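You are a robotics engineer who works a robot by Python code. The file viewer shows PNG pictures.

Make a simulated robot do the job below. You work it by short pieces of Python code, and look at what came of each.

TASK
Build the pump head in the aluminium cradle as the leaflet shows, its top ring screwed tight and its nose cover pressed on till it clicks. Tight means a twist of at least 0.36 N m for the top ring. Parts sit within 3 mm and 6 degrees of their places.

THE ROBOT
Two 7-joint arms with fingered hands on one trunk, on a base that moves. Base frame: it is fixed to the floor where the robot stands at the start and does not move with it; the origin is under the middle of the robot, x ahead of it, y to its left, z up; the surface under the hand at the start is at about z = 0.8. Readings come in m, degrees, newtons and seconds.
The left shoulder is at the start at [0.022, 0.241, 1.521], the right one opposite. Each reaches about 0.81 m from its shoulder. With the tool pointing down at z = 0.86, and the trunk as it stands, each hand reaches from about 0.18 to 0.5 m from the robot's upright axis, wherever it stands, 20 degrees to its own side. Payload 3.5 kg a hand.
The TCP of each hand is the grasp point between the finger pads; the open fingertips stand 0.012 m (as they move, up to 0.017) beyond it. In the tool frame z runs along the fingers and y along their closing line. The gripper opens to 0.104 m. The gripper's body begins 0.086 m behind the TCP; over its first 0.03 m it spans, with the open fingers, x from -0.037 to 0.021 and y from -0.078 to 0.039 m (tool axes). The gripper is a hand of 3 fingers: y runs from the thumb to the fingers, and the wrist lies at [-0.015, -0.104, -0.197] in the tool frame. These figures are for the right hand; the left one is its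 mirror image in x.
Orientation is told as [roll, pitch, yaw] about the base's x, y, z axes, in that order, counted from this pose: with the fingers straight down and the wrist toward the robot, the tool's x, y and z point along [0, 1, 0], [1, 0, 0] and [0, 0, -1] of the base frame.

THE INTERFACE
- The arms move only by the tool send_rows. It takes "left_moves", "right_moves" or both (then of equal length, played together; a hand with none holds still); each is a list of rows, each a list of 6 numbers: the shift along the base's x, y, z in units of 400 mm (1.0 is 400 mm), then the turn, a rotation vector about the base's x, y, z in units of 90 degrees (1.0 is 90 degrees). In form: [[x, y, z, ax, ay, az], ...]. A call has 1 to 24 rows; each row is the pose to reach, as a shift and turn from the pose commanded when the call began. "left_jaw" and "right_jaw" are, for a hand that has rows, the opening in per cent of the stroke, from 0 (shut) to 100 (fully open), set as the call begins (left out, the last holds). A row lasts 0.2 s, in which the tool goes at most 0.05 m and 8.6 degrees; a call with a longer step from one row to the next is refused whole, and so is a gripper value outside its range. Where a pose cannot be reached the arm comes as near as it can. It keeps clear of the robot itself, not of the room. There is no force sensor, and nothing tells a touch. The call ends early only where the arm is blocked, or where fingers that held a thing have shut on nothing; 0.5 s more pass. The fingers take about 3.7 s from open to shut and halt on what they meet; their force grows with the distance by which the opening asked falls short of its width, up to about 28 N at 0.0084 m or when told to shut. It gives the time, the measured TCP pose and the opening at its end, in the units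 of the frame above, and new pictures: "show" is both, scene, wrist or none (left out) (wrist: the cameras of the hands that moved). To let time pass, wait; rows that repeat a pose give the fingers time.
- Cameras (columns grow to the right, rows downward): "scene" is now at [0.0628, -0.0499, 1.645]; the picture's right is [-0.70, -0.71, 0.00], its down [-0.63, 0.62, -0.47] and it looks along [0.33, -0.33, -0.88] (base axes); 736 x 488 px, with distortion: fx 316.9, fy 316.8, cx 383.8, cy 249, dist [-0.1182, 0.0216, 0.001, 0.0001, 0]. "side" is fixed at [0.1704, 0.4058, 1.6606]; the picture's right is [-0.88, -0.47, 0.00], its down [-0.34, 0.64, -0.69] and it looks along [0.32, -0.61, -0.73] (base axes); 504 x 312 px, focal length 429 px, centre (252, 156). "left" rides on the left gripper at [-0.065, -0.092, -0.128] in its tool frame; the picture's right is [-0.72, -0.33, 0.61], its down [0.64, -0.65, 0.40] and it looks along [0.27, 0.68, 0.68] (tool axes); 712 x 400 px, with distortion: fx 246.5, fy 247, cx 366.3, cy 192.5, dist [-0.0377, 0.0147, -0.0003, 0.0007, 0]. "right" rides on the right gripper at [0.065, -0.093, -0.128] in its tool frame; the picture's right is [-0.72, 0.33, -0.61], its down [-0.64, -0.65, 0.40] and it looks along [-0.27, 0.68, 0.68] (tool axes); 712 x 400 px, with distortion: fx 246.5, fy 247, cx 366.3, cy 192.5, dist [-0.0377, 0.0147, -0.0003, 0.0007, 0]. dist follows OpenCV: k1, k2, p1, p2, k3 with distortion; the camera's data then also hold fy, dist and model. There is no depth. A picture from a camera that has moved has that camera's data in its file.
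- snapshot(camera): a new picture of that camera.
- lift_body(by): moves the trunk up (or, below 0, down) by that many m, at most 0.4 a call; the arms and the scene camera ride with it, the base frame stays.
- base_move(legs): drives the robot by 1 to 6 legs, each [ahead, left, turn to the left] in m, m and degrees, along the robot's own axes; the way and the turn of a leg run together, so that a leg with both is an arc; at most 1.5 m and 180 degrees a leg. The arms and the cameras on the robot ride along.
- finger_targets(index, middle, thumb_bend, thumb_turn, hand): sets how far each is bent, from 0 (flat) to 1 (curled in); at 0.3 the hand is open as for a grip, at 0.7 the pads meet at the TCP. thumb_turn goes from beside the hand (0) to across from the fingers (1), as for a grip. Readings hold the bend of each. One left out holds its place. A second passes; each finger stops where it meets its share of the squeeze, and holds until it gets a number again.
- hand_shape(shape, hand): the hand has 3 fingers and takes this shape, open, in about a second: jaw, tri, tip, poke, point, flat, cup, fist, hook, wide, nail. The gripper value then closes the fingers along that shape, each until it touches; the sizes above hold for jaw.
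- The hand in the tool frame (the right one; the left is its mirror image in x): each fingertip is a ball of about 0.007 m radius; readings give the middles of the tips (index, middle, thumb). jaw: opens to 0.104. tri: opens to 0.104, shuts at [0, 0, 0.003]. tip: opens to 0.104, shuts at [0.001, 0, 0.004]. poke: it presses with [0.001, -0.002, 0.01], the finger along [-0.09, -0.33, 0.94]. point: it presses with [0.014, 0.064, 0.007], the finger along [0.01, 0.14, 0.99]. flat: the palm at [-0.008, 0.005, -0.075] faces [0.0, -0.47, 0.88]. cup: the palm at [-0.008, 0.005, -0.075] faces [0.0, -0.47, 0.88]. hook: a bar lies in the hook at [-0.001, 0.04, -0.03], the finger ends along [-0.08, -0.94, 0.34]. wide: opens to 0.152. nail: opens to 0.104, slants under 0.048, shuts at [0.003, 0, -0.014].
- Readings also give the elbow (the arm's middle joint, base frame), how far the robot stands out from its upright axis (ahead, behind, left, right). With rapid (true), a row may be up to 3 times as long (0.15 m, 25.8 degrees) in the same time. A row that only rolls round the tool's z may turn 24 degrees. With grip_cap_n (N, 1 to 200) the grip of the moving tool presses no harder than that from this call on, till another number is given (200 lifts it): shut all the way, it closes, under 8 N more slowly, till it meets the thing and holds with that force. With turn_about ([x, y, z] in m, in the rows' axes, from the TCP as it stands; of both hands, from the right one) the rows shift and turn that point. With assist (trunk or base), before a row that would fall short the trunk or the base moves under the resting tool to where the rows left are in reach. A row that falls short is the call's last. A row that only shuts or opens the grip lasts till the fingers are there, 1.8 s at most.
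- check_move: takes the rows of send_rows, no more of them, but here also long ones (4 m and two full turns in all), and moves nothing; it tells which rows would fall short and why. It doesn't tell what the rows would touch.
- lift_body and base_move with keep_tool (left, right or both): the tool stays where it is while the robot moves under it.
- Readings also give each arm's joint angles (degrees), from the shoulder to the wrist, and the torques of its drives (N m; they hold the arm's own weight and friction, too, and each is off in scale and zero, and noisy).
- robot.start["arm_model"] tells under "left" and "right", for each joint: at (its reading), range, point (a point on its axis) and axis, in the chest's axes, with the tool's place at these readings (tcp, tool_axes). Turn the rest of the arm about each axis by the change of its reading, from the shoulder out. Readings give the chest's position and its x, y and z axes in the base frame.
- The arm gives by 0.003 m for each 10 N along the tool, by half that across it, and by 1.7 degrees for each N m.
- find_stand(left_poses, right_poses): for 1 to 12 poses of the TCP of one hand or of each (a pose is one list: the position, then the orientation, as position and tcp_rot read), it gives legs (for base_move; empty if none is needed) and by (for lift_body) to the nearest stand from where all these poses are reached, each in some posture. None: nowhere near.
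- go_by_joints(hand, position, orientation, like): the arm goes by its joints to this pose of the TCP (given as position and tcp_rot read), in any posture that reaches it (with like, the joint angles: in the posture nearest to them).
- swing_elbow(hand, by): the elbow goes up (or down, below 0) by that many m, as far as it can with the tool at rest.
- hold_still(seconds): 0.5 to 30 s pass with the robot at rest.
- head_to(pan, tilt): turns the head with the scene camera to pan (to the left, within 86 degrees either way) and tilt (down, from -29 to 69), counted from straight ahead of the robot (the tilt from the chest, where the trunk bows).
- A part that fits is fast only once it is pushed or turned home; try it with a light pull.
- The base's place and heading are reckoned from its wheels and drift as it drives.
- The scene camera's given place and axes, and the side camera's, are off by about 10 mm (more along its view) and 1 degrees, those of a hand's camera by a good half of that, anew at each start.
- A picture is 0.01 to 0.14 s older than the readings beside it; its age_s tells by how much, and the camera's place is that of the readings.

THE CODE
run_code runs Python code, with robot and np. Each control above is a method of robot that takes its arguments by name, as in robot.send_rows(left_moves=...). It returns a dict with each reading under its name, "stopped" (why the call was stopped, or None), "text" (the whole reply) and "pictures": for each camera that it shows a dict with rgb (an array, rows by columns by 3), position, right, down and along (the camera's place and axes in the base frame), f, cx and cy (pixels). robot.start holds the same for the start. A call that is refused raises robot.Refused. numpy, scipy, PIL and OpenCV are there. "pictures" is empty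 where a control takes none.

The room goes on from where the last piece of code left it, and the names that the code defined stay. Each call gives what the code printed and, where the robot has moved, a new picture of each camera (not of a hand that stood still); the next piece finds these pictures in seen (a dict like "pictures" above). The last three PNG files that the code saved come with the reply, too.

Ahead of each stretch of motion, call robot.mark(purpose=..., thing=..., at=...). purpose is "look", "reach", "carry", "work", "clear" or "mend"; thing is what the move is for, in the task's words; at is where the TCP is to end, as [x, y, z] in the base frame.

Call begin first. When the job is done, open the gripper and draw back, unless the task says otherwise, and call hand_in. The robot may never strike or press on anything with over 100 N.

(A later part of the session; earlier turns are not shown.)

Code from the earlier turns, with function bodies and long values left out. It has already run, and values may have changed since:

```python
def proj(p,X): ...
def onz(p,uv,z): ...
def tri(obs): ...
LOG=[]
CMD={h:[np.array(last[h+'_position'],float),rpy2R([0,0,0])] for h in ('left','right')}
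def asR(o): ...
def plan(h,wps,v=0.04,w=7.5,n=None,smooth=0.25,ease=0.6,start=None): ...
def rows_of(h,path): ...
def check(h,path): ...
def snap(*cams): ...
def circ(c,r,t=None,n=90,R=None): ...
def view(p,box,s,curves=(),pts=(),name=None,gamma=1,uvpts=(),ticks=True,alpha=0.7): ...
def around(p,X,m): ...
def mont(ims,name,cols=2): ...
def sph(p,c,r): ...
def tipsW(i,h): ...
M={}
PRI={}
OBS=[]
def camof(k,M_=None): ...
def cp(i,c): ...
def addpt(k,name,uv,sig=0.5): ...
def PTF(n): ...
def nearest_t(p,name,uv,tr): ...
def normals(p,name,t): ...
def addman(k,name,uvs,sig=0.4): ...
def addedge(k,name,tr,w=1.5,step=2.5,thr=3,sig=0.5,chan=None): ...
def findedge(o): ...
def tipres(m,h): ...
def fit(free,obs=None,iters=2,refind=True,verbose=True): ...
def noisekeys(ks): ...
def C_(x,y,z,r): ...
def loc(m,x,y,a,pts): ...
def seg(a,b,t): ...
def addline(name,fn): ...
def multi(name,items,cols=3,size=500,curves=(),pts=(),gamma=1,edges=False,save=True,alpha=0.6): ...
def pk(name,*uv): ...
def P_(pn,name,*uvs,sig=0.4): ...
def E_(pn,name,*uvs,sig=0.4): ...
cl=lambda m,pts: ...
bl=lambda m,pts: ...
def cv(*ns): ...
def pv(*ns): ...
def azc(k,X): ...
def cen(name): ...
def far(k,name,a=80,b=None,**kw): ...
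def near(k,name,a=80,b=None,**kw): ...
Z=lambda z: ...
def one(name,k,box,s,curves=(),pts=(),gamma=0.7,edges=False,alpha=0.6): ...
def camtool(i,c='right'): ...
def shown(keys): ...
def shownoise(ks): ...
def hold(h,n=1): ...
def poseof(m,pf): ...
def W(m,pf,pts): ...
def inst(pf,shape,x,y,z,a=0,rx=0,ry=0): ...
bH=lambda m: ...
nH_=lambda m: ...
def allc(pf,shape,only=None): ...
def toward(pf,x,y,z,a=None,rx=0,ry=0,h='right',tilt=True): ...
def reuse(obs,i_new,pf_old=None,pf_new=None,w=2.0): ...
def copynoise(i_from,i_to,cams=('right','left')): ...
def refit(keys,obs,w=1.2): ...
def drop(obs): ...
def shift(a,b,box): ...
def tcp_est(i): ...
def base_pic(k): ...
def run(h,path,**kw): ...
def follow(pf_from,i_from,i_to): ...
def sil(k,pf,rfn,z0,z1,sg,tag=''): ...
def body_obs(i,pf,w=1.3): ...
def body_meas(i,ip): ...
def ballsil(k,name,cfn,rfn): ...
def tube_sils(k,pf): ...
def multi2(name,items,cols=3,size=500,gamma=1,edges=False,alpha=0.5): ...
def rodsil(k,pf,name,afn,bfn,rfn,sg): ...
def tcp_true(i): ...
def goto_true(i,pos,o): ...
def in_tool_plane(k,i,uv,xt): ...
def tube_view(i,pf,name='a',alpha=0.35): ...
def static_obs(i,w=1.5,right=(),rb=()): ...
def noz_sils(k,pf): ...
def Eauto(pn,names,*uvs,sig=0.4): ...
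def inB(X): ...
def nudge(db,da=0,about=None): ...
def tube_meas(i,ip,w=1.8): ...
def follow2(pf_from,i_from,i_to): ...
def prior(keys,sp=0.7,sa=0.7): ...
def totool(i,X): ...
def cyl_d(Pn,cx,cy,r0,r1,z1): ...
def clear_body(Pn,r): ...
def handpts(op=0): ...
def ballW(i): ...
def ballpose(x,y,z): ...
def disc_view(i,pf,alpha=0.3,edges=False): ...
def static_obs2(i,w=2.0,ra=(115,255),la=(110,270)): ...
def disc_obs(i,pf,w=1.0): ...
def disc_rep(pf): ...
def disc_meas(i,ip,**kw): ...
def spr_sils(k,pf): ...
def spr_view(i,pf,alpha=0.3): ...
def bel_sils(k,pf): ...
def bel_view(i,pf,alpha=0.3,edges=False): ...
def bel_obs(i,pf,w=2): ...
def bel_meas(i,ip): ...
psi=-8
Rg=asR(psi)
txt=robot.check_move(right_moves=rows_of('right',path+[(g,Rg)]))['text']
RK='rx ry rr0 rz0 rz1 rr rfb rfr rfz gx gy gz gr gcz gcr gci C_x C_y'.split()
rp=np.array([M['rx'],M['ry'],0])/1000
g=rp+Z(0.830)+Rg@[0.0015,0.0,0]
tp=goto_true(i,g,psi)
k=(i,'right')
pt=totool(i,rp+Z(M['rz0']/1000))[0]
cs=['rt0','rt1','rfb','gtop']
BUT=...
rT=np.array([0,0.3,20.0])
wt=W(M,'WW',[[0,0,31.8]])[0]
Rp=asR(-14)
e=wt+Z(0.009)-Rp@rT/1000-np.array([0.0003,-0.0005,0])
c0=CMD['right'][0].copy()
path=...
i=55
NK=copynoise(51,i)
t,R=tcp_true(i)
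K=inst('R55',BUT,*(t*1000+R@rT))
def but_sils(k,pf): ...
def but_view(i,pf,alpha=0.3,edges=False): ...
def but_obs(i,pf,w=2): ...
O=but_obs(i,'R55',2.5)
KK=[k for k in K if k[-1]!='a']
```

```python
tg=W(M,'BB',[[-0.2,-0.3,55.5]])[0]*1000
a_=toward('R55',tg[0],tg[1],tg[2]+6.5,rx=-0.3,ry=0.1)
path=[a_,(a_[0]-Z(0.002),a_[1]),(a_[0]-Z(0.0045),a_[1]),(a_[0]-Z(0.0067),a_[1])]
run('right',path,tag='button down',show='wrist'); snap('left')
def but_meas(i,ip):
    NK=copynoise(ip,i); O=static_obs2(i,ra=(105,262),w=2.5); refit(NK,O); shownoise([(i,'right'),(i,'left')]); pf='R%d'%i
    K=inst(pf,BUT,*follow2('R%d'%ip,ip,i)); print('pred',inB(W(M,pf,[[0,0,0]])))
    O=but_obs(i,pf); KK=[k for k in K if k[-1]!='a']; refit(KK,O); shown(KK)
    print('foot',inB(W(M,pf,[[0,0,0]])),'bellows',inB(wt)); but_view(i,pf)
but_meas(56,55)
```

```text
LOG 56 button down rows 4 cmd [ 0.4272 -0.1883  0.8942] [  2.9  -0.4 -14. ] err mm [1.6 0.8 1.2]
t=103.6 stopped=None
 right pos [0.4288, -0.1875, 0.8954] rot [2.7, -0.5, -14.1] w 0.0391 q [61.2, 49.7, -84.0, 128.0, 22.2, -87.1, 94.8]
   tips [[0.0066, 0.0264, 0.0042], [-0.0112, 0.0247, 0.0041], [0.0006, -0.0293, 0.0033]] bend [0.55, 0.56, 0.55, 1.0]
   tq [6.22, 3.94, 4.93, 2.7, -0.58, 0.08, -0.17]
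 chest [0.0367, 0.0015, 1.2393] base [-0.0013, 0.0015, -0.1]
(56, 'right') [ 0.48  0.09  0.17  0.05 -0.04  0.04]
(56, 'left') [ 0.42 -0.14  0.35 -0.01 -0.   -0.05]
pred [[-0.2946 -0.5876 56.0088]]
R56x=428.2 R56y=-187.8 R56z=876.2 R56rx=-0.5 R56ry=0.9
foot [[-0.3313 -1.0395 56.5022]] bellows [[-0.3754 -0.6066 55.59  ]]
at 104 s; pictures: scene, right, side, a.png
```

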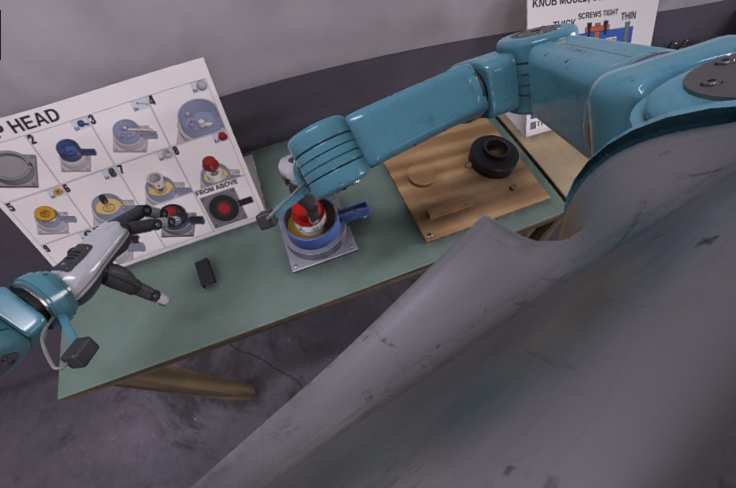

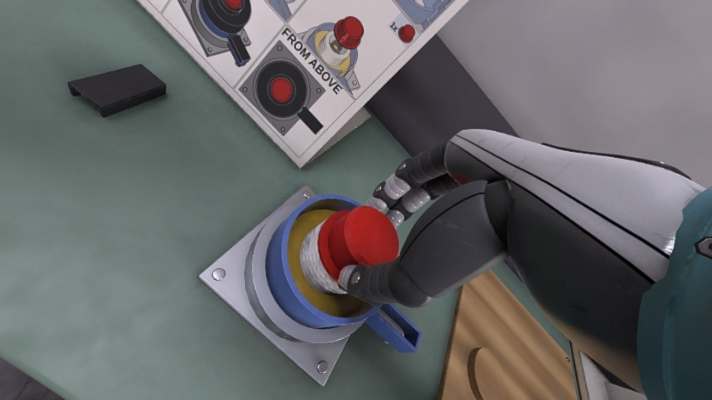

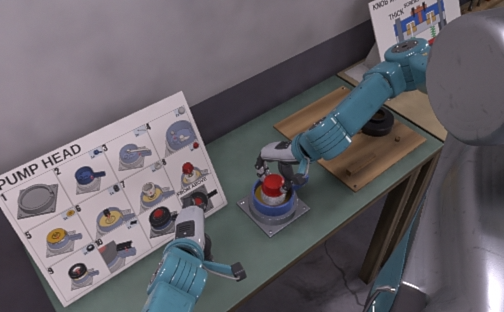

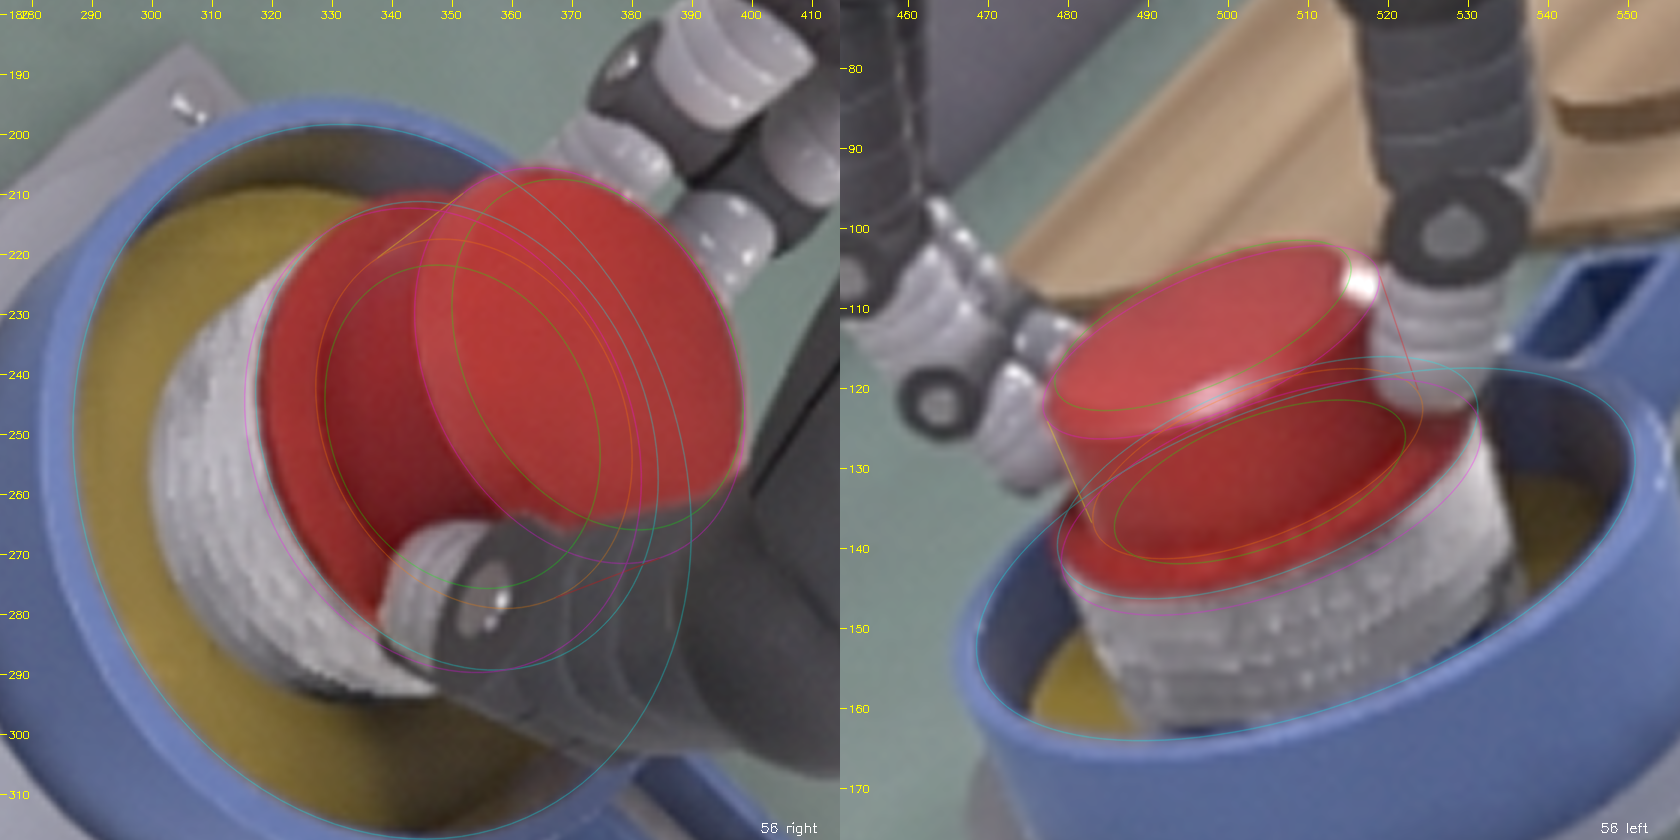

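```python
import inspect
from PIL import Image
pp={}
for c in ['scene','side','right']:
    pp[c]=robot.snapshot(camera=c)['pictures'][c]
    im=pp[c]['rgb']; Image.fromarray(im).resize((im.shape[1]*2,im.shape[0]*2),Image.LANCZOS).save(c+'_now.png')
print(LOG[-1][1]['text'])
```

```text
time_s: 103.6
left_position: [0.4741, 0.03, 0.9391]
left_tcp_rot: [-12.1, -20.0, -48.0]
left_grip_width: 0.1033
left_shape: jaw
left_bend: [0.3, 0.3, 0.3, 0.97]
left_fingertips: [[-0.0062, 0.058, 0.0028], [0.0115, 0.0595, 0.0047], [-0.0003, -0.059, 0.0018]]
left_joint angles: [81.4, 42.9, -102.1, 108.2, 43.4, -17.2, 46.4]
left_joint torques: [11.05, 0.66, 8.77, 2.06, -0.08, 0.57, 0.08]
left_elbow: [0.2867, 0.4248, 1.1716]
right_position: [0.4288, -0.1875, 0.8954]
right_tcp_rot: [2.7, -0.5, -14.1]
right_grip_width: 0.0391
right_shape: wide
right_bend: [0.55, 0.56, 0.55, 1.0]
right_fingertips: [[0.0066, 0.0264, 0.0042], [-0.0112, 0.0247, 0.0041], [0.0006, -0.0293, 0.0033]]
right_joint angles: [61.2, 49.7, -84.0, 128.0, 22.2, -87.1, 94.8]
right_joint torques: [6.22, 3.94, 4.93, 2.7, -0.58, 0.08, -0.17]
right_elbow: [0.2363, -0.451, 1.1186]
right joints allow a turn about the tool's z of: [80.0, -70.0]
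trunk travel left (down, up): [-0.334, 0.42]
robot x, y, heading: [-0.0013, 0.0015, -0.1]
stands out: [0.535, 0.24, 0.492, 0.516]
chest position: [0.0367, 0.0015, 1.2393]
chest axes: [[0.9948, 0.0, -0.1014], [0.0, 1.0, 0.0], [0.1014, 0.0, 0.9948]]
head pan, tilt: [-44.5, 62.1]
at 104 s; pictures: scene_now.png, side_now.png, right_now.png
```

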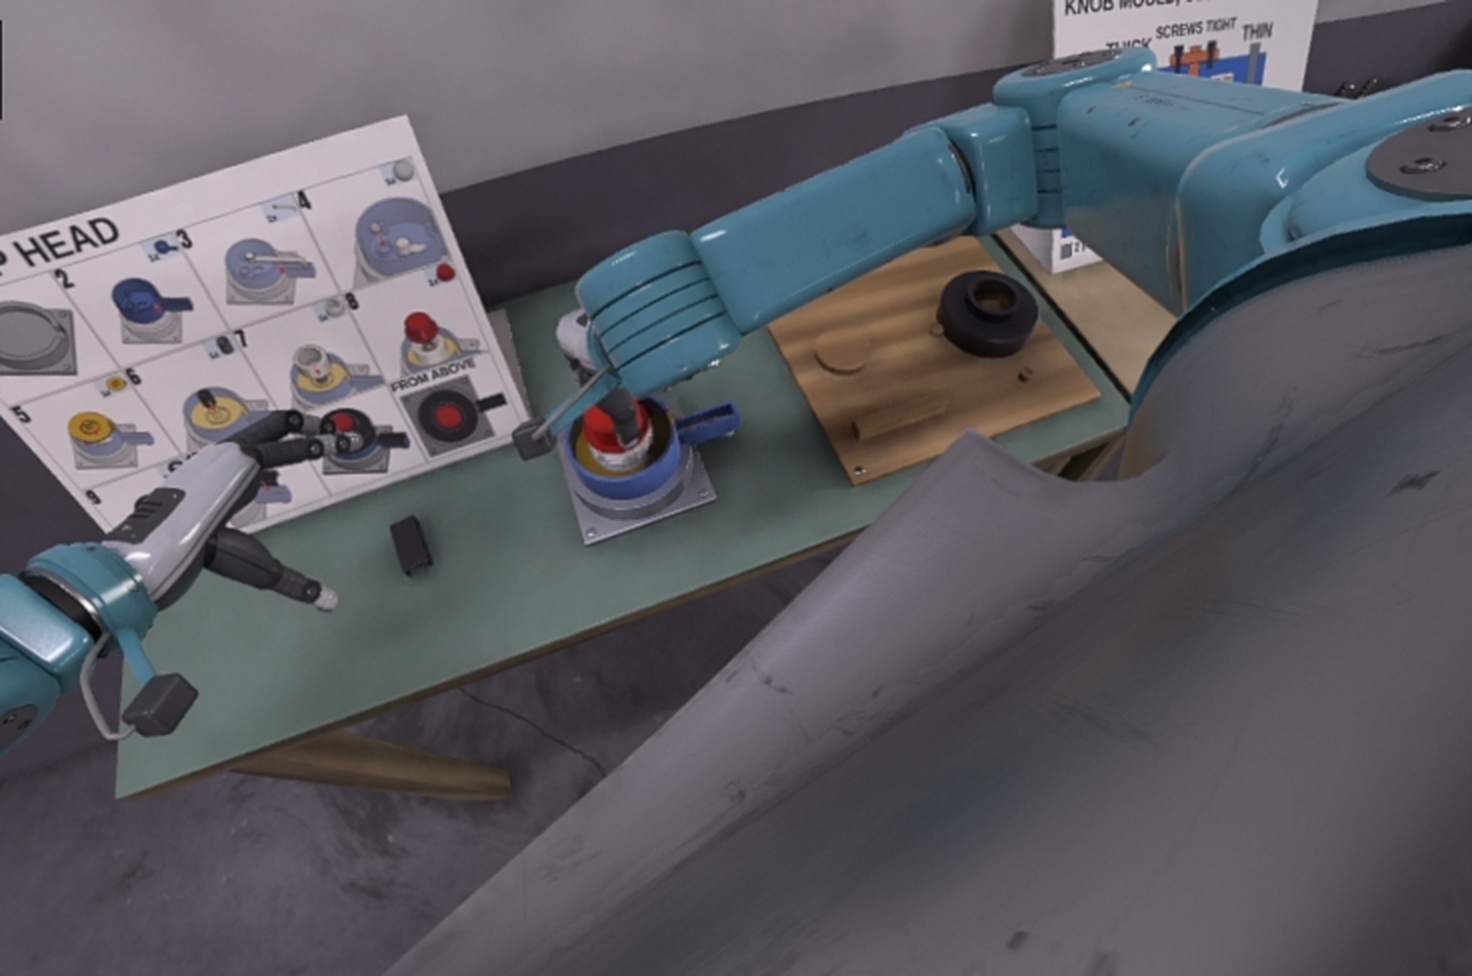

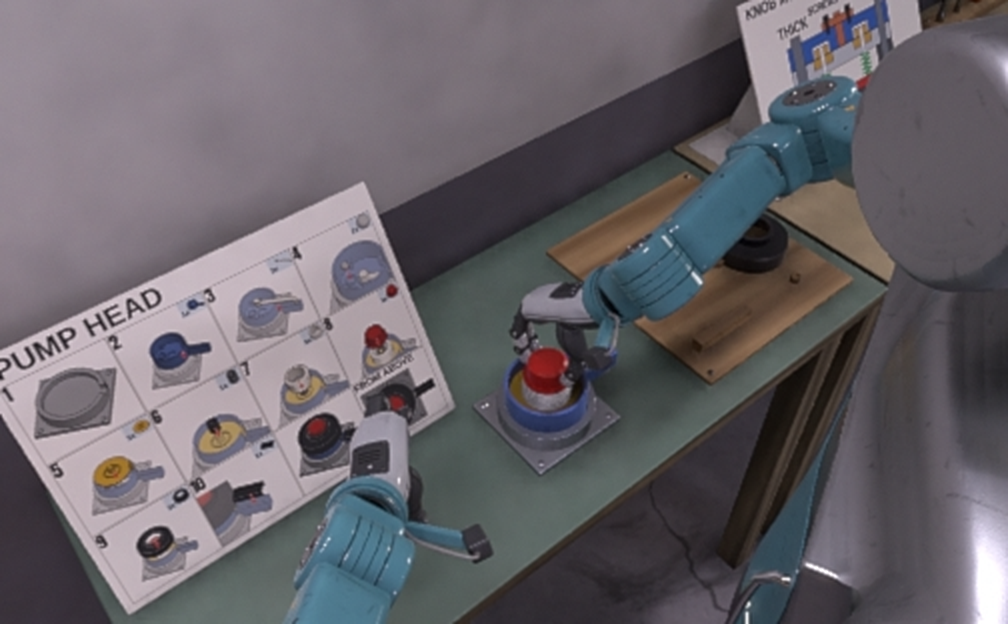

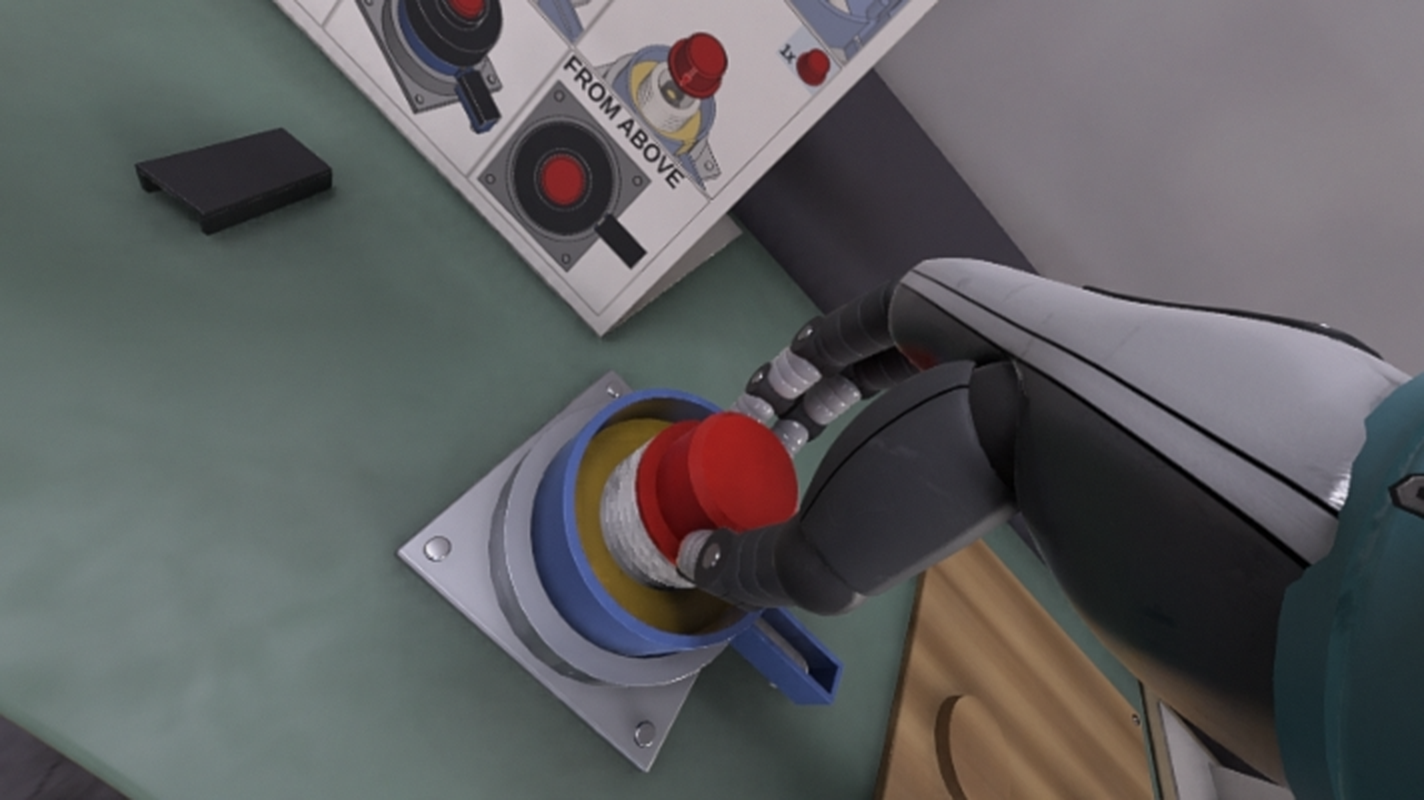

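```python
p0,R0_=CMD['right']
robot.mark(purpose='clear',thing='red button',at=[0.4272,-0.192,0.935])
run('right',hold('right',1),jaw=36,tag='button open',show='none')
path=plan('right',[((p0[0],p0[1],0.921),None,0.018),((p0[0]-0.001,p0[1]-0.004,0.935),-14,0.02)])
run('right',path,jaw=45,tag='button released',show='both'); snap('left')
i=len(LOG)-1; print(i)
```

```text
LOG 57 button open rows 1 cmd [ 0.4272 -0.1883  0.8942] [  2.9  -0.4 -14. ] err mm [ 0.9  0.3 -0.8]
t=104.8 stopped=None
 right pos [0.4281, -0.188, 0.8934] rot [2.6, -0.5, -14.2] w 0.054 q [61.2, 49.7, -84.0, 128.0, 22.2, -87.1, 94.8]
   tips [[0.0057, 0.0341, 0.0042], [-0.0103, 0.0335, 0.0034], [-0.0003, -0.0365, 0.0026]] bend [0.49, 0.49, 0.49, 1.0]
   tq [7.09, 3.55, 5.83, 3.22, -0.71, 0.04, -0.19]
 chest [0.0367, 0.0015, 1.2393] base [-0.0013, 0.0015, -0.1]
LOG 58 button released rows 4 cmd [ 0.4262 -0.1923  0.935 ] [  0.   0. -14.] err mm [-0.4 -0.4  0.2]
t=106.2 stopped=None
 right pos [0.4258, -0.1927, 0.9352] rot [0.1, 0.2, -14.2] w 0.0687 q [65.6, 49.4, -80.4, 131.4, 29.6, -94.4, 91.8]
   tips [[0.0065, 0.0412, 0.004], [-0.0108, 0.0411, 0.004], [0.0001, -0.0428, 0.003]] bend [0.44, 0.44, 0.44, 0.99]
   tq [7.59, 4.0, 6.14, 2.4, -0.6, 0.09, -0.2]
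 chest [0.0367, 0.0014, 1.2393] base [-0.0013, 0.0015, -0.1]
58
at 106 s; pictures: scene, right, side
```

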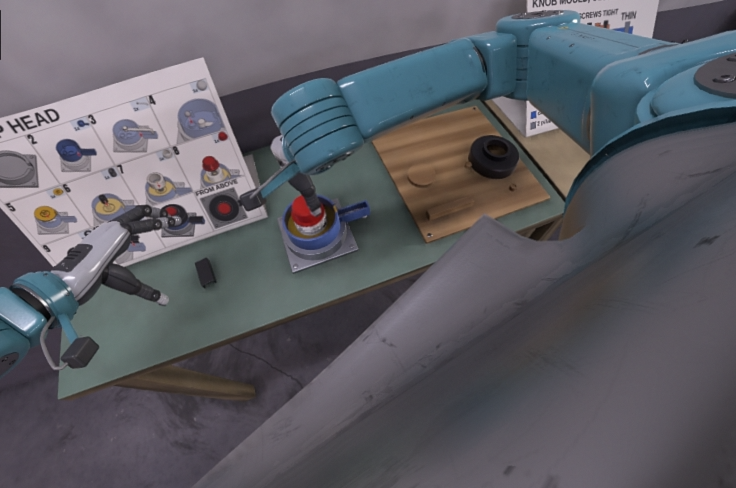

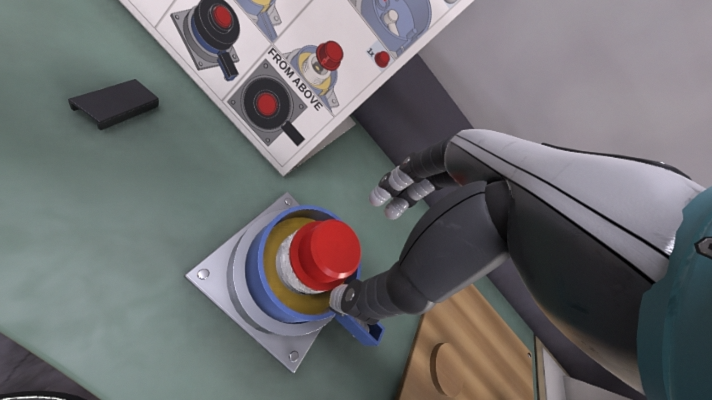

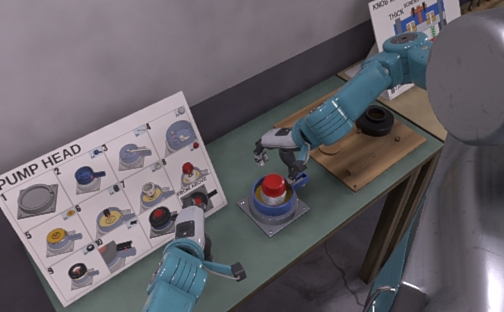

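```python
i=58; kr,kl=(i,'right'),(i,'left')
NK=copynoise(56,i); O=static_obs2(i,ra=(105,240),w=2.5); refit(NK,O); shownoise([kr,kl]); pf='R58'
K=inst(pf,BUT,*[M['R56'+s] for s in ('x','y','z','a','rx','ry')])
n0=len(OBS); w=2
far(kr,pf+'t1',95,95,w=w); near(kr,pf+'fb',70,60,w=w); far(kr,pf+'ft',-75,105,w=w); near(kr,pf+'nk',60,40,w=w)
near(kl,pf+'fb',85,w=w); far(kl,pf+'t0',50,w=w); near(kl,pf+'t1',60,w=w)
O2=OBS[n0:]
KK=[k for k in K if k[-1]!='a']; refit(KK,O2); shown(KK)
print('foot',inB(W(M,pf,[[0,0,0]])),'top',inB(W(M,pf,[[0,0,26.8]])),'bellows',inB(wt))
multi2('a',[(k,X,mg,[pf+'t0',pf+'t1',pf+'fb',pf+'nk']+but_sils(k,pf)+['BBinn','BBout','cout'],[]) for k,X,mg in[(kr,(305,262),70),(kl,(505,125),52.5)]],cols=2,size=840,gamma=0.7,alpha=0.3)
```

```text
(58, 'right') [-0.41 -0.02  0.16  0.02  0.03  0.02]
(58, 'left') [ 0.46 -0.07  0.44 -0.   -0.01 -0.04]
R58x=428.2 R58y=-187.6 R58z=875.6 R58rx=-0.1 R58ry=0.4
foot [[-0.4867 -1.061  55.937 ]] top [[-0.5861 -0.9223 82.7365]] bellows [[-0.3754 -0.6066 55.59  ]]
at 106 s; pictures: a.png
```

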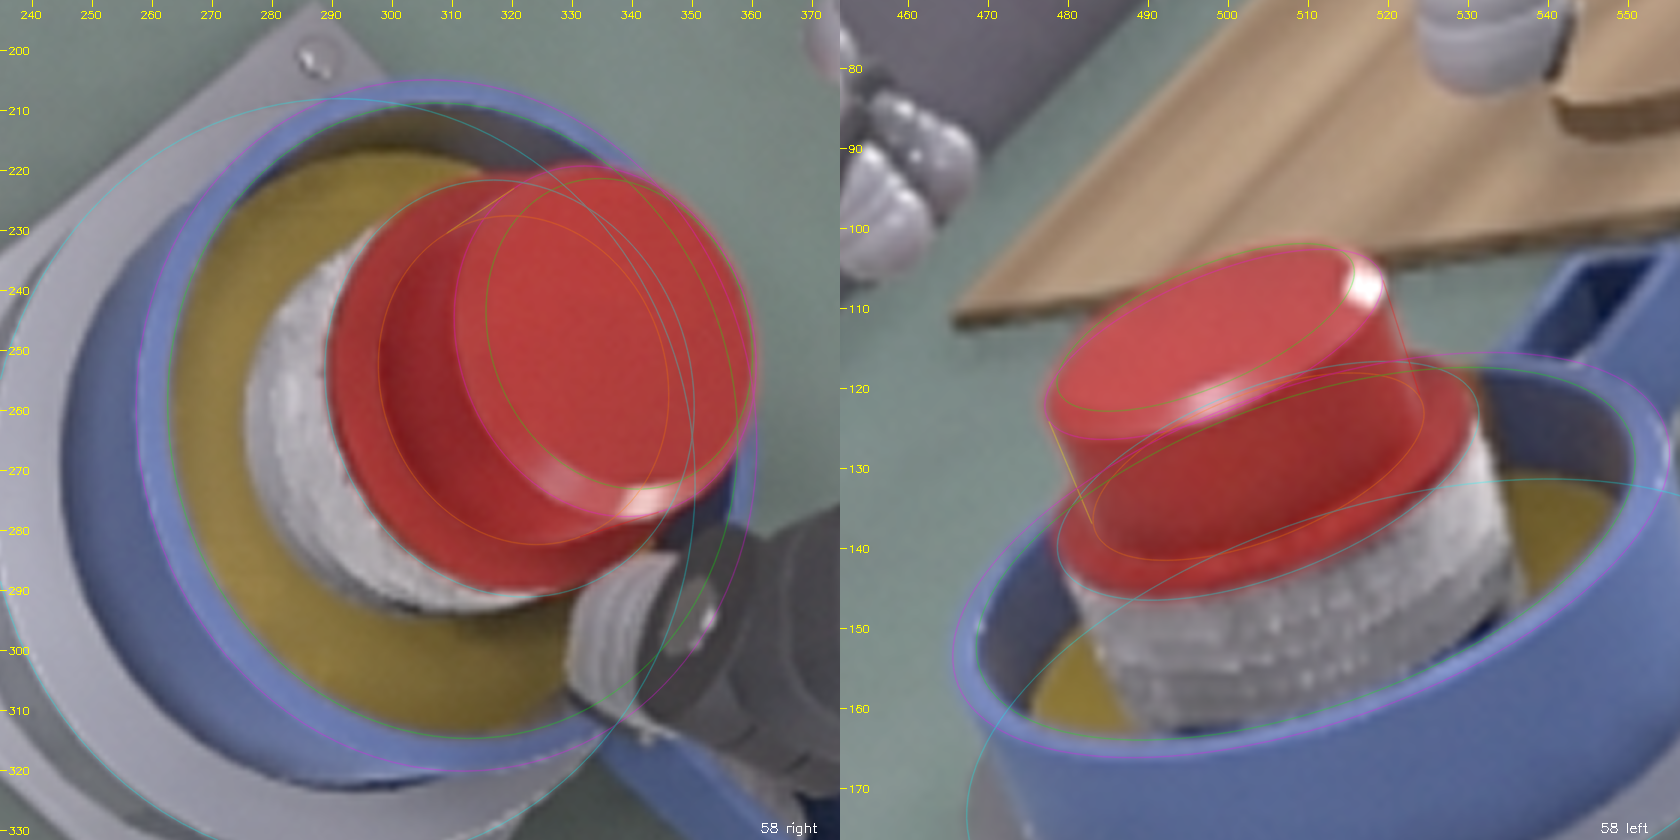

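```python
g=np.array([M['gx'],M['gy'],M['gz']])/1000
its=[]
for j in range(len(LOG)):
    if 'right' in LOG[j][2]:
        p=camof((j,'right')); uv=proj(p,g[None])[0]; d=np.dot(g-p['position'],p['along'])
        if d>0 and 20<uv[0]<690 and 20<uv[1]<380: print(j,uv.round(),round(np.linalg.norm(g-p['position']),3),end=' ; ')
print({k:round(v,1) for k,v in M.items() if k[0]=='g'})
am=robot.start['arm_model']['right']; print(am)
```

```text
3 [527. 306.] 0.483 ; 4 [560. 305.] 0.469 ; 5 [560. 305.] 0.47 ; 6 [523. 312.] 0.485 ; 12 [485. 313.] 0.353 ; 13 [513. 310.] 0.339 ; 14 [512. 310.] 0.339 ; 15 [480. 313.] 0.357 ; 21 [441. 321.] 0.231 ; 22 [471. 320.] 0.218 ; 23 [470. 322.] 0.218 ; 24 [440. 321.] 0.234 ; 33 [524. 267.] 0.568 ; 34 [530. 270.] 0.566 ; 35 [536. 269.] 0.563 ; 36 [546. 267.] 0.559 ; 37 [537. 319.] 0.563 ; {'gx': np.float64(296.5), 'gy': np.float64(-592.0), 'gz': np.float64(832.7), 'gr': np.float64(53.7), 'gcz': np.float64(847.8), 'gcr': np.float64(29.5), 'gci': np.float64(23.5)}
{'at': [-9.05, 48.63, -5.24, 101.8, 36.71, -48.9, 16.33], 'range': [[-66.0, 170.0], [-23.0, 147.0], [-147.0, 147.0], [2.0, 144.0], [-164.0, 164.0], [-115.0, 115.0], [-172.0, 172.0]], 'point': [[0.02, -0.1735, 0.0], [0.02, -0.2405, 0.0], [0.0106, -0.3084, -0.0591], [0.0166, -0.4651, -0.2033], [0.1061, -0.4669, -0.2306], [0.2904, -0.4267, -0.2469], [0.3236, -0.4267, -0.2907]], 'axis': [[0.0, -1.0, 0.0], [-0.9876, 0.0, 0.1572], [-0.1039, -0.7505, -0.6527], [0.2077, -0.6582, 0.7237], [0.9734, 0.2126, -0.086], [0.2246, -0.9593, 0.1709], [0.605, -0.0002, -0.7962]], 'slides': [False, False, False, False, False, False, False], 'tcp': [0.3956, -0.4117, -0.4437], 'tool_axes': [[-0.0008, 1.0, -0.0008], [1.0, 0.0008, 0.004], [0.004, -0.0008, -1.0]]}
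at 106 s; pictures: none, as the robot has not moved
```

```python
multi2('a',[((21,'right'),g,80,['gtop','gbot','gco','gci'],[]),((24,'right'),g,80,[],[])],cols=2,size=800,gamma=0.5,alpha=0.3)
for j in (25,33):
    im=LOG[j][2]['right']['rgb']; Image.fromarray(im).resize((im.shape[1]*2,im.shape[0]*2),Image.LANCZOS).save('r%d.png'%j)
```

```text
at 106 s; pictures: a.png, r25.png, r33.png
```

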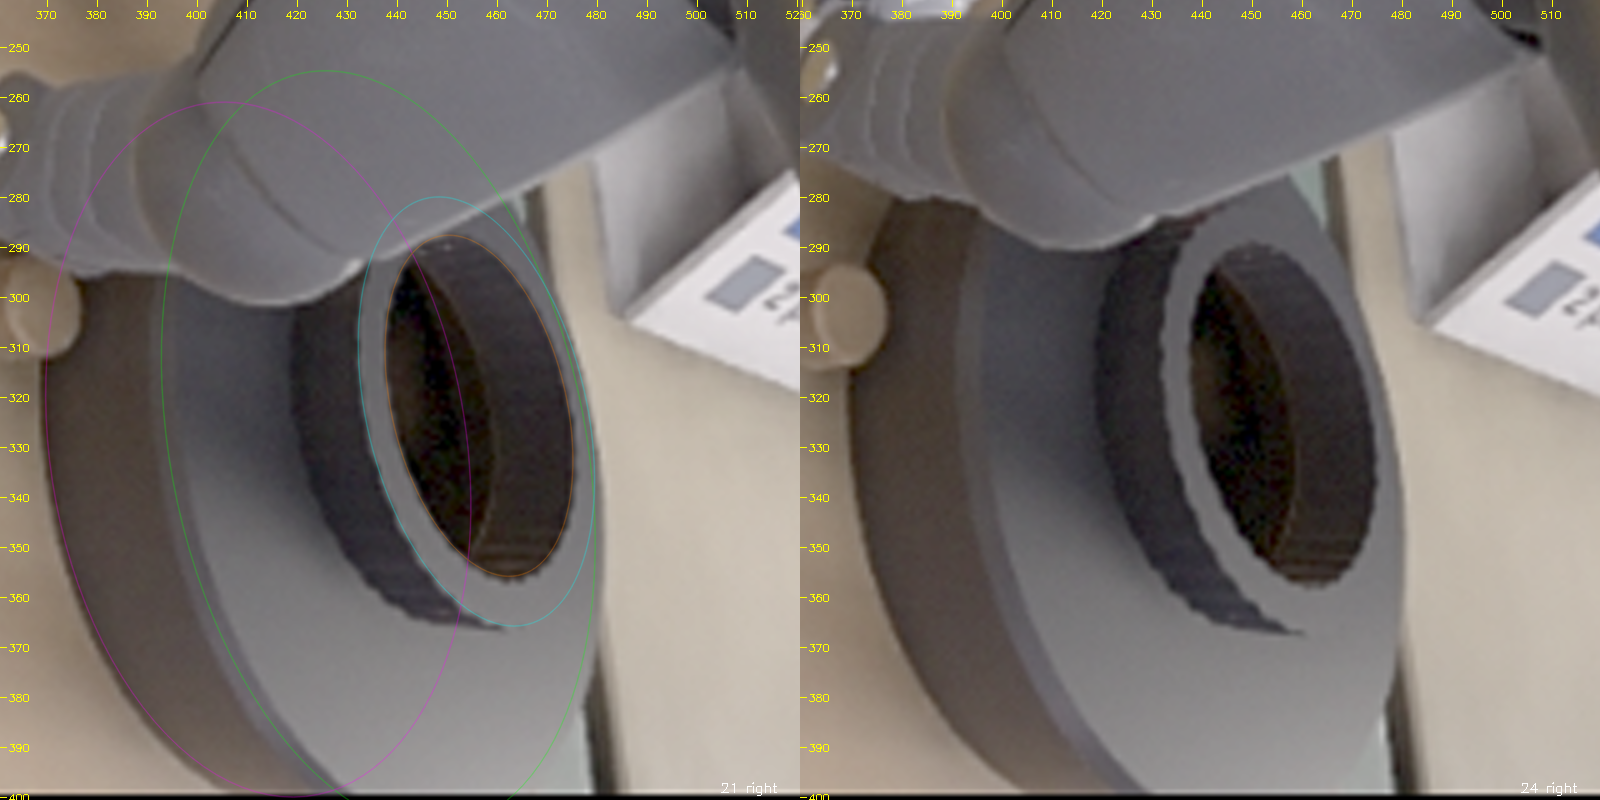

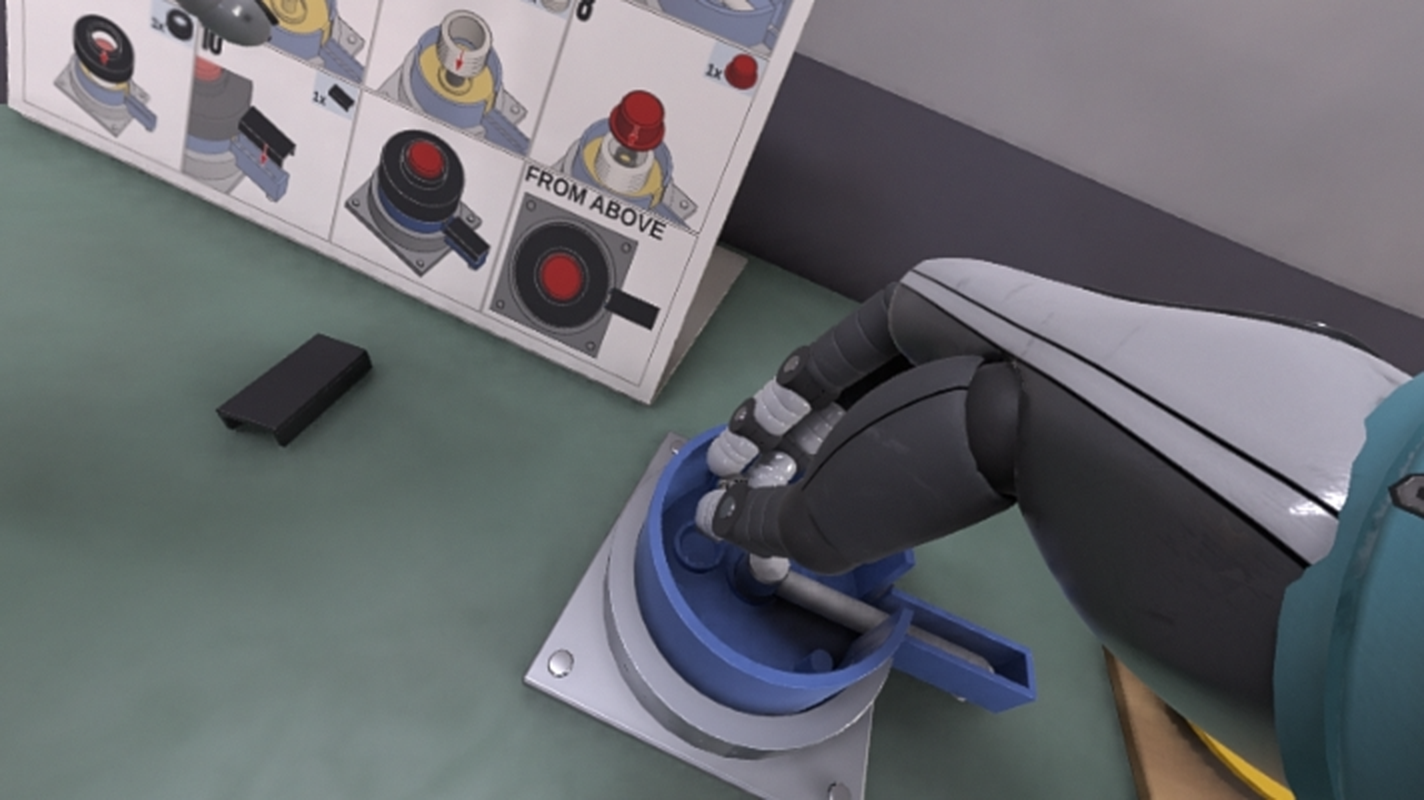

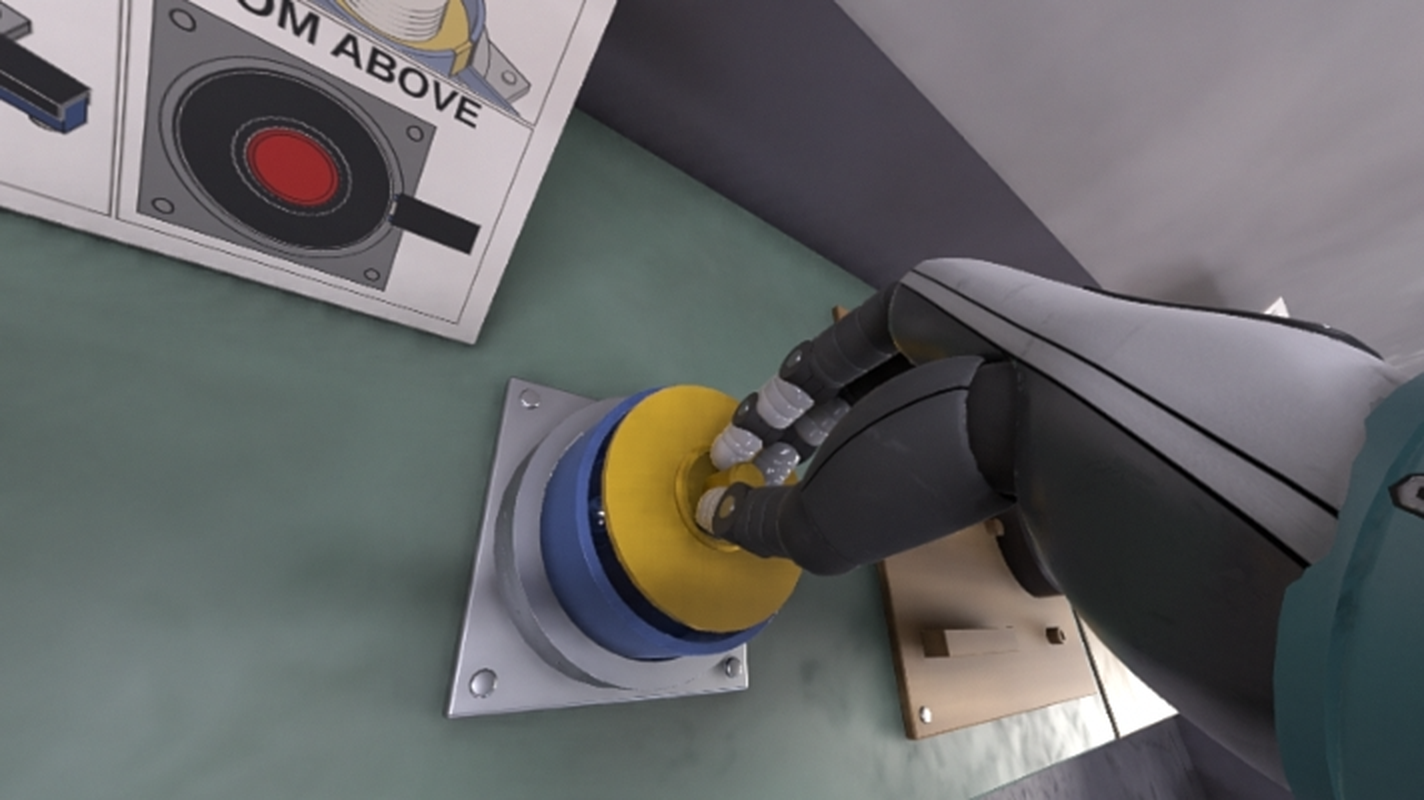

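```python
for yaw in (0,20,40,60):
    path=[(np.array([0.2965,-0.592,0.90]),asR(yaw)),(np.array([0.2965,-0.592,0.848]),asR(yaw))]
    print(yaw); check('right',path)
c=np.array([0.429,-0.1885,0.95])
path=[(c,asR(y)) for y in range(10,231,20)]
print('z .95'); check('right',path)
c=np.array([0.429,-0.1885,0.89])
path=[(c,asR(y)) for y in range(10,231,20)]
print('z .89'); check('right',path)
for j in (3,7,12,16,21,29,38,45,52): print(j,LOG[j][0],LOG[j][1]['right_position'],LOG[j][1]['right_tcp_rot'],LOG[j][1]['right_joint angles'])
```

```text
0
every row is in reach
right fingertips at the last pose, as now bent (base frame): [[0.338, -0.586, 0.844], [0.338, -0.603, 0.844], [0.255, -0.592, 0.845]]
20
every row is in reach
right fingertips at the last pose, as now bent (base frame): [[0.334, -0.572, 0.844], [0.339, -0.588, 0.844], [0.258, -0.606, 0.845]]
40
every row is in reach
right fingertips at the last pose, as now bent (base frame): [[0.325, -0.561, 0.844], [0.336, -0.574, 0.844], [0.265, -0.619, 0.845]]
60
every row is in reach
right fingertips at the last pose, as now bent (base frame): [[0.312, -0.554, 0.844], [0.327, -0.562, 0.844], [0.276, -0.628, 0.845]]
z .95
every row is in reach
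right fingertips at the last pose, as now bent (base frame): [[0.408, -0.224, 0.946], [0.395, -0.213, 0.946], [0.457, -0.156, 0.947]]
z .89
every row is in reach
right fingertips at the last pose, as now bent (base frame): [[0.408, -0.224, 0.886], [0.395, -0.213, 0.886], [0.457, -0.156, 0.887]]
3 above body [0.556, -0.358, 0.8763] [-0.1, -0.1, -70.0] [43.0, 24.9, -29.8, 80.4, -0.6, -102.3, 83.8]
7 body above cradle [0.4275, -0.1893, 0.8797] [0.0, 0.3, 102.9] [46.5, 42.8, -48.3, 92.8, 90.3, -80.1, -69.0]
12 above tube [0.2938, -0.381, 0.8736] [-0.1, -0.2, -15.1] [8.7, 97.7, -57.0, 141.3, 0.2, -54.0, 106.1]
16 tube above body [0.4261, -0.1884, 0.8826] [-0.3, 0.0, -15.4] [35.0, 40.0, -55.4, 125.8, 10.9, -96.2, 74.8]
21 above ball [0.3625, -0.5227, 0.8458] [0.1, 0.1, -39.9] [6.5, 92.1, -43.8, 112.7, 22.6, -46.4, 102.7]
29 above disc [0.3814, -0.4334, 0.861] [0.1, 0.0, 31.9] [23.6, 90.7, -54.4, 105.0, 105.0, -20.2, -35.0]
38 above spring [0.4919, -0.4765, 0.8571] [0.0, 0.1, -20.2] [66.7, 74.3, -89.7, 94.3, 40.9, -41.0, 67.3]
45 above bellows [0.452, -0.544, 0.8623] [0.1, 0.1, -20.0] [62.2, 83.4, -87.3, 92.0, 49.4, -31.2, 55.8]
52 above button [0.3993, -0.6494, 0.8581] [0.2, -0.2, -8.0] [55.9, 87.5, -87.5, 70.1, 127.8, -19.9, -34.5]
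at 106 s; pictures: scene, side
```

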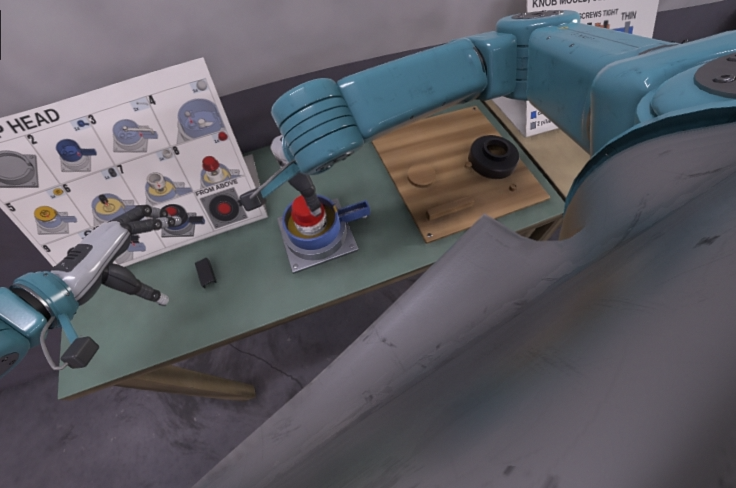

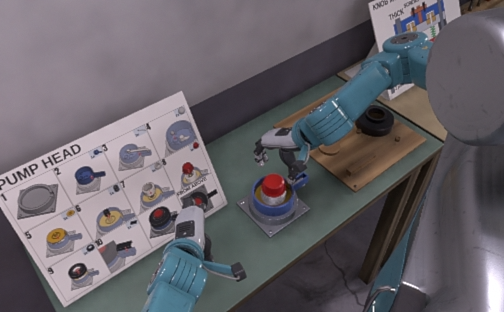

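```python
snap('side')
sc,sd=camof((58,'scene')),camof((58,'side'))
print('top corner',tri([(sc,(407/2,116/2)),(sd,(362/2,182/2))]))
print('bot corner',tri([(sc,(533/2,432/2)),(sd,(454/2,408/2))]))
print('other leaflet bottom corner',onz(sc,(1053/2,274/2),0.8))
c=np.array([0.429,-0.1885,0.95]); gg=np.array([0.2965,-0.592,0.90])
for y1,y2 in((60,160),(70,170),(40,150)):
    path=[(c+(gg-c)*u,asR(-14+(y1+14)*u)) for u in(.25,.5,.75,1)]+[(gg-[0,0,.052],asR(y1)),(gg,asR(y1))]+[(gg+(c-gg)*u,asR(y1+(y2-y1)*u)) for u in(.25,.5,.75,1)]+[(c-[0,0,.06],asR(y)) for y in np.linspace(y2,-50,10)]
    print(y1,y2); check('right',path)
```

```text
top corner (array([ 0.6712, -0.203 ,  1.0606]), [np.float64(0.1), np.float64(0.1)])
bot corner (array([ 0.5307, -0.1415,  0.8047]), [np.float64(1.3), np.float64(1.3)])
other leaflet bottom corner [[ 0.2827 -0.7311  0.8   ]]
60 160
every row is in reach
right fingertips at the last pose, as now bent (base frame): [[0.461, -0.216, 0.886], [0.448, -0.227, 0.886], [0.403, -0.156, 0.887]]
70 170
every row is in reach
right fingertips at the last pose, as now bent (base frame): [[0.461, -0.216, 0.886], [0.448, -0.227, 0.886], [0.403, -0.156, 0.887]]
40 150
every row is in reach
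right fingertips at the last pose, as now bent (base frame): [[0.461, -0.216, 0.886], [0.448, -0.227, 0.886], [0.403, -0.156, 0.887]]
at 106 s; pictures: scene, side
```

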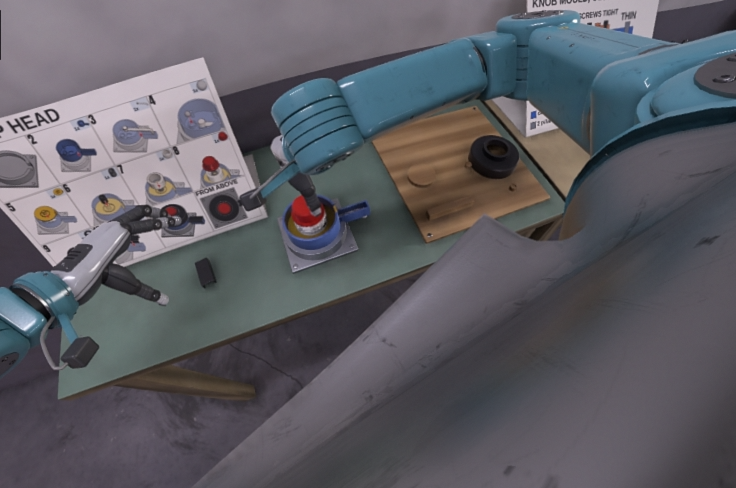

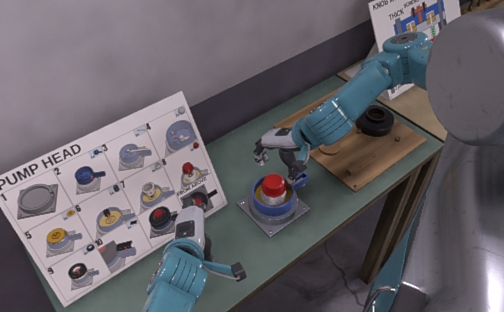

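```python
robot.mark(purpose='reach',thing='top ring',at=[0.2965,-0.592,0.849])
path=plan('right',[((0.40,-0.28,0.936),1),((0.310,-0.552,0.905),48),((0.2955,-0.591,0.875),55,0.035)],v=0.046,w=8.2)
print(len(path))
run('right',path,jaw=50,tag='above ring',show='both'); snap('left');
```

```text
11
LOG 59 above ring rows 11 cmd [ 0.2955 -0.591   0.875 ] [ 0.  0. 55.] err mm [1.5 1.1 1.9]
t=109.2 stopped=None
 right pos [0.297, -0.5899, 0.8769] rot [-0.2, 0.1, 55.1] w 0.0766 q [73.6, 93.5, -106.4, 69.3, 151.1, -59.7, -109.6]
   tips [[0.0059, 0.045, 0.0046], [-0.0106, 0.0458, 0.0038], [-0.0002, -0.0467, 0.0033]] bend [0.41, 0.41, 0.4, 0.99]
   tq [2.09, 7.62, 4.6, -1.44, 0.54, -0.28, -0.22]
 chest [0.0367, 0.0015, 1.2394] base [-0.0013, 0.0015, -0.1]
at 109 s; pictures: scene, right, side
```

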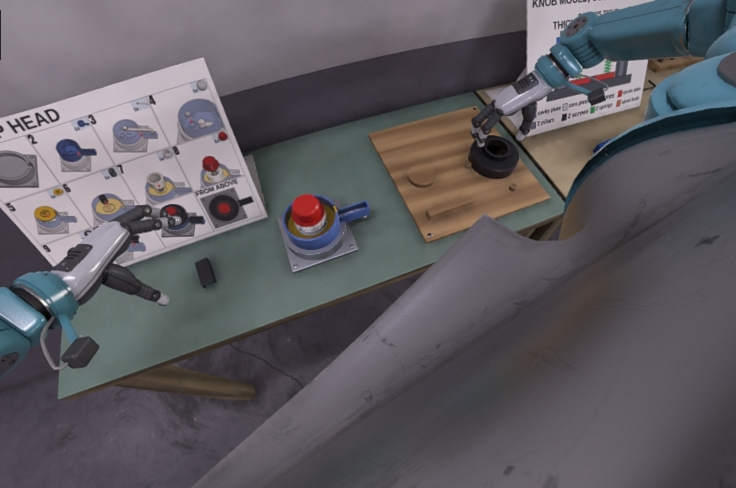

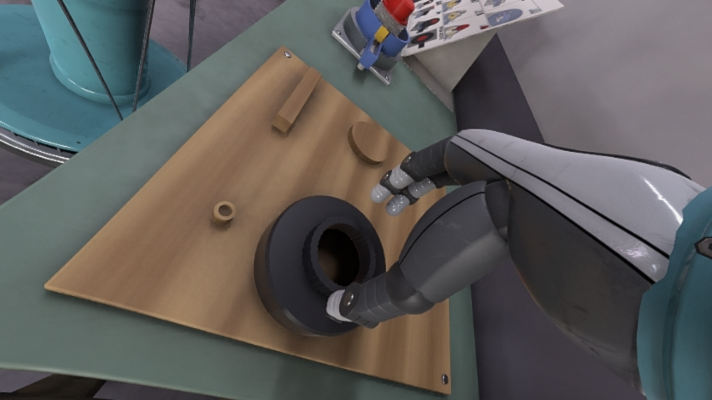

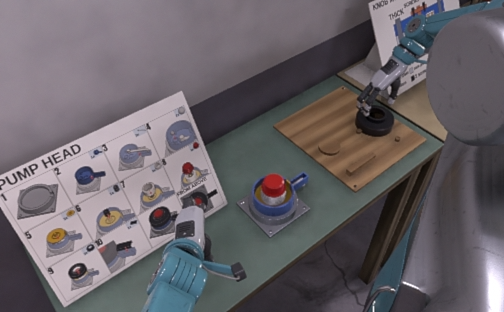

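```python
M.update(dict(Gr=53.7,Gh1=25.7,Gr2=51.7,Gh2=27.7,Gcr=29.5,Gh3=40.8,Gci=23.5,Gh4=25.0))
RING={'bot':('c',lambda m:(0,0,0,m['Gr'])),'sk':('c',lambda m:(0,0,m['Gh1'],m['Gr'])),'top':('c',lambda m:(0,0,m['Gh2'],m['Gr2'])),
      'nk':('c',lambda m:(0,0,m['Gh2'],m['Gcr'])),'co':('c',lambda m:(0,0,m['Gh3'],m['Gcr'])),'ci':('c',lambda m:(0,0,m['Gh3'],m['Gci'])),'cb':('c',lambda m:(0,0,m['Gh4'],m['Gci']))}
KG=inst('GG',RING,296.5,-592,807)
allg=lambda pf:[pf+n for n in RING]
k=(59,'right')
one('a',k,(240,180,400,350),6,[cv(n)[0] for n in allg('GG')],gamma=0.5,alpha=0.3)
one('b',k,(240,180,400,350),6,[],gamma=0.5,alpha=0.3)
one('c',k,(320,0,440,100),8,[],gamma=0.8,alpha=0.3)
```

```text
at 109 s; pictures: a.png, b.png, c.png
```

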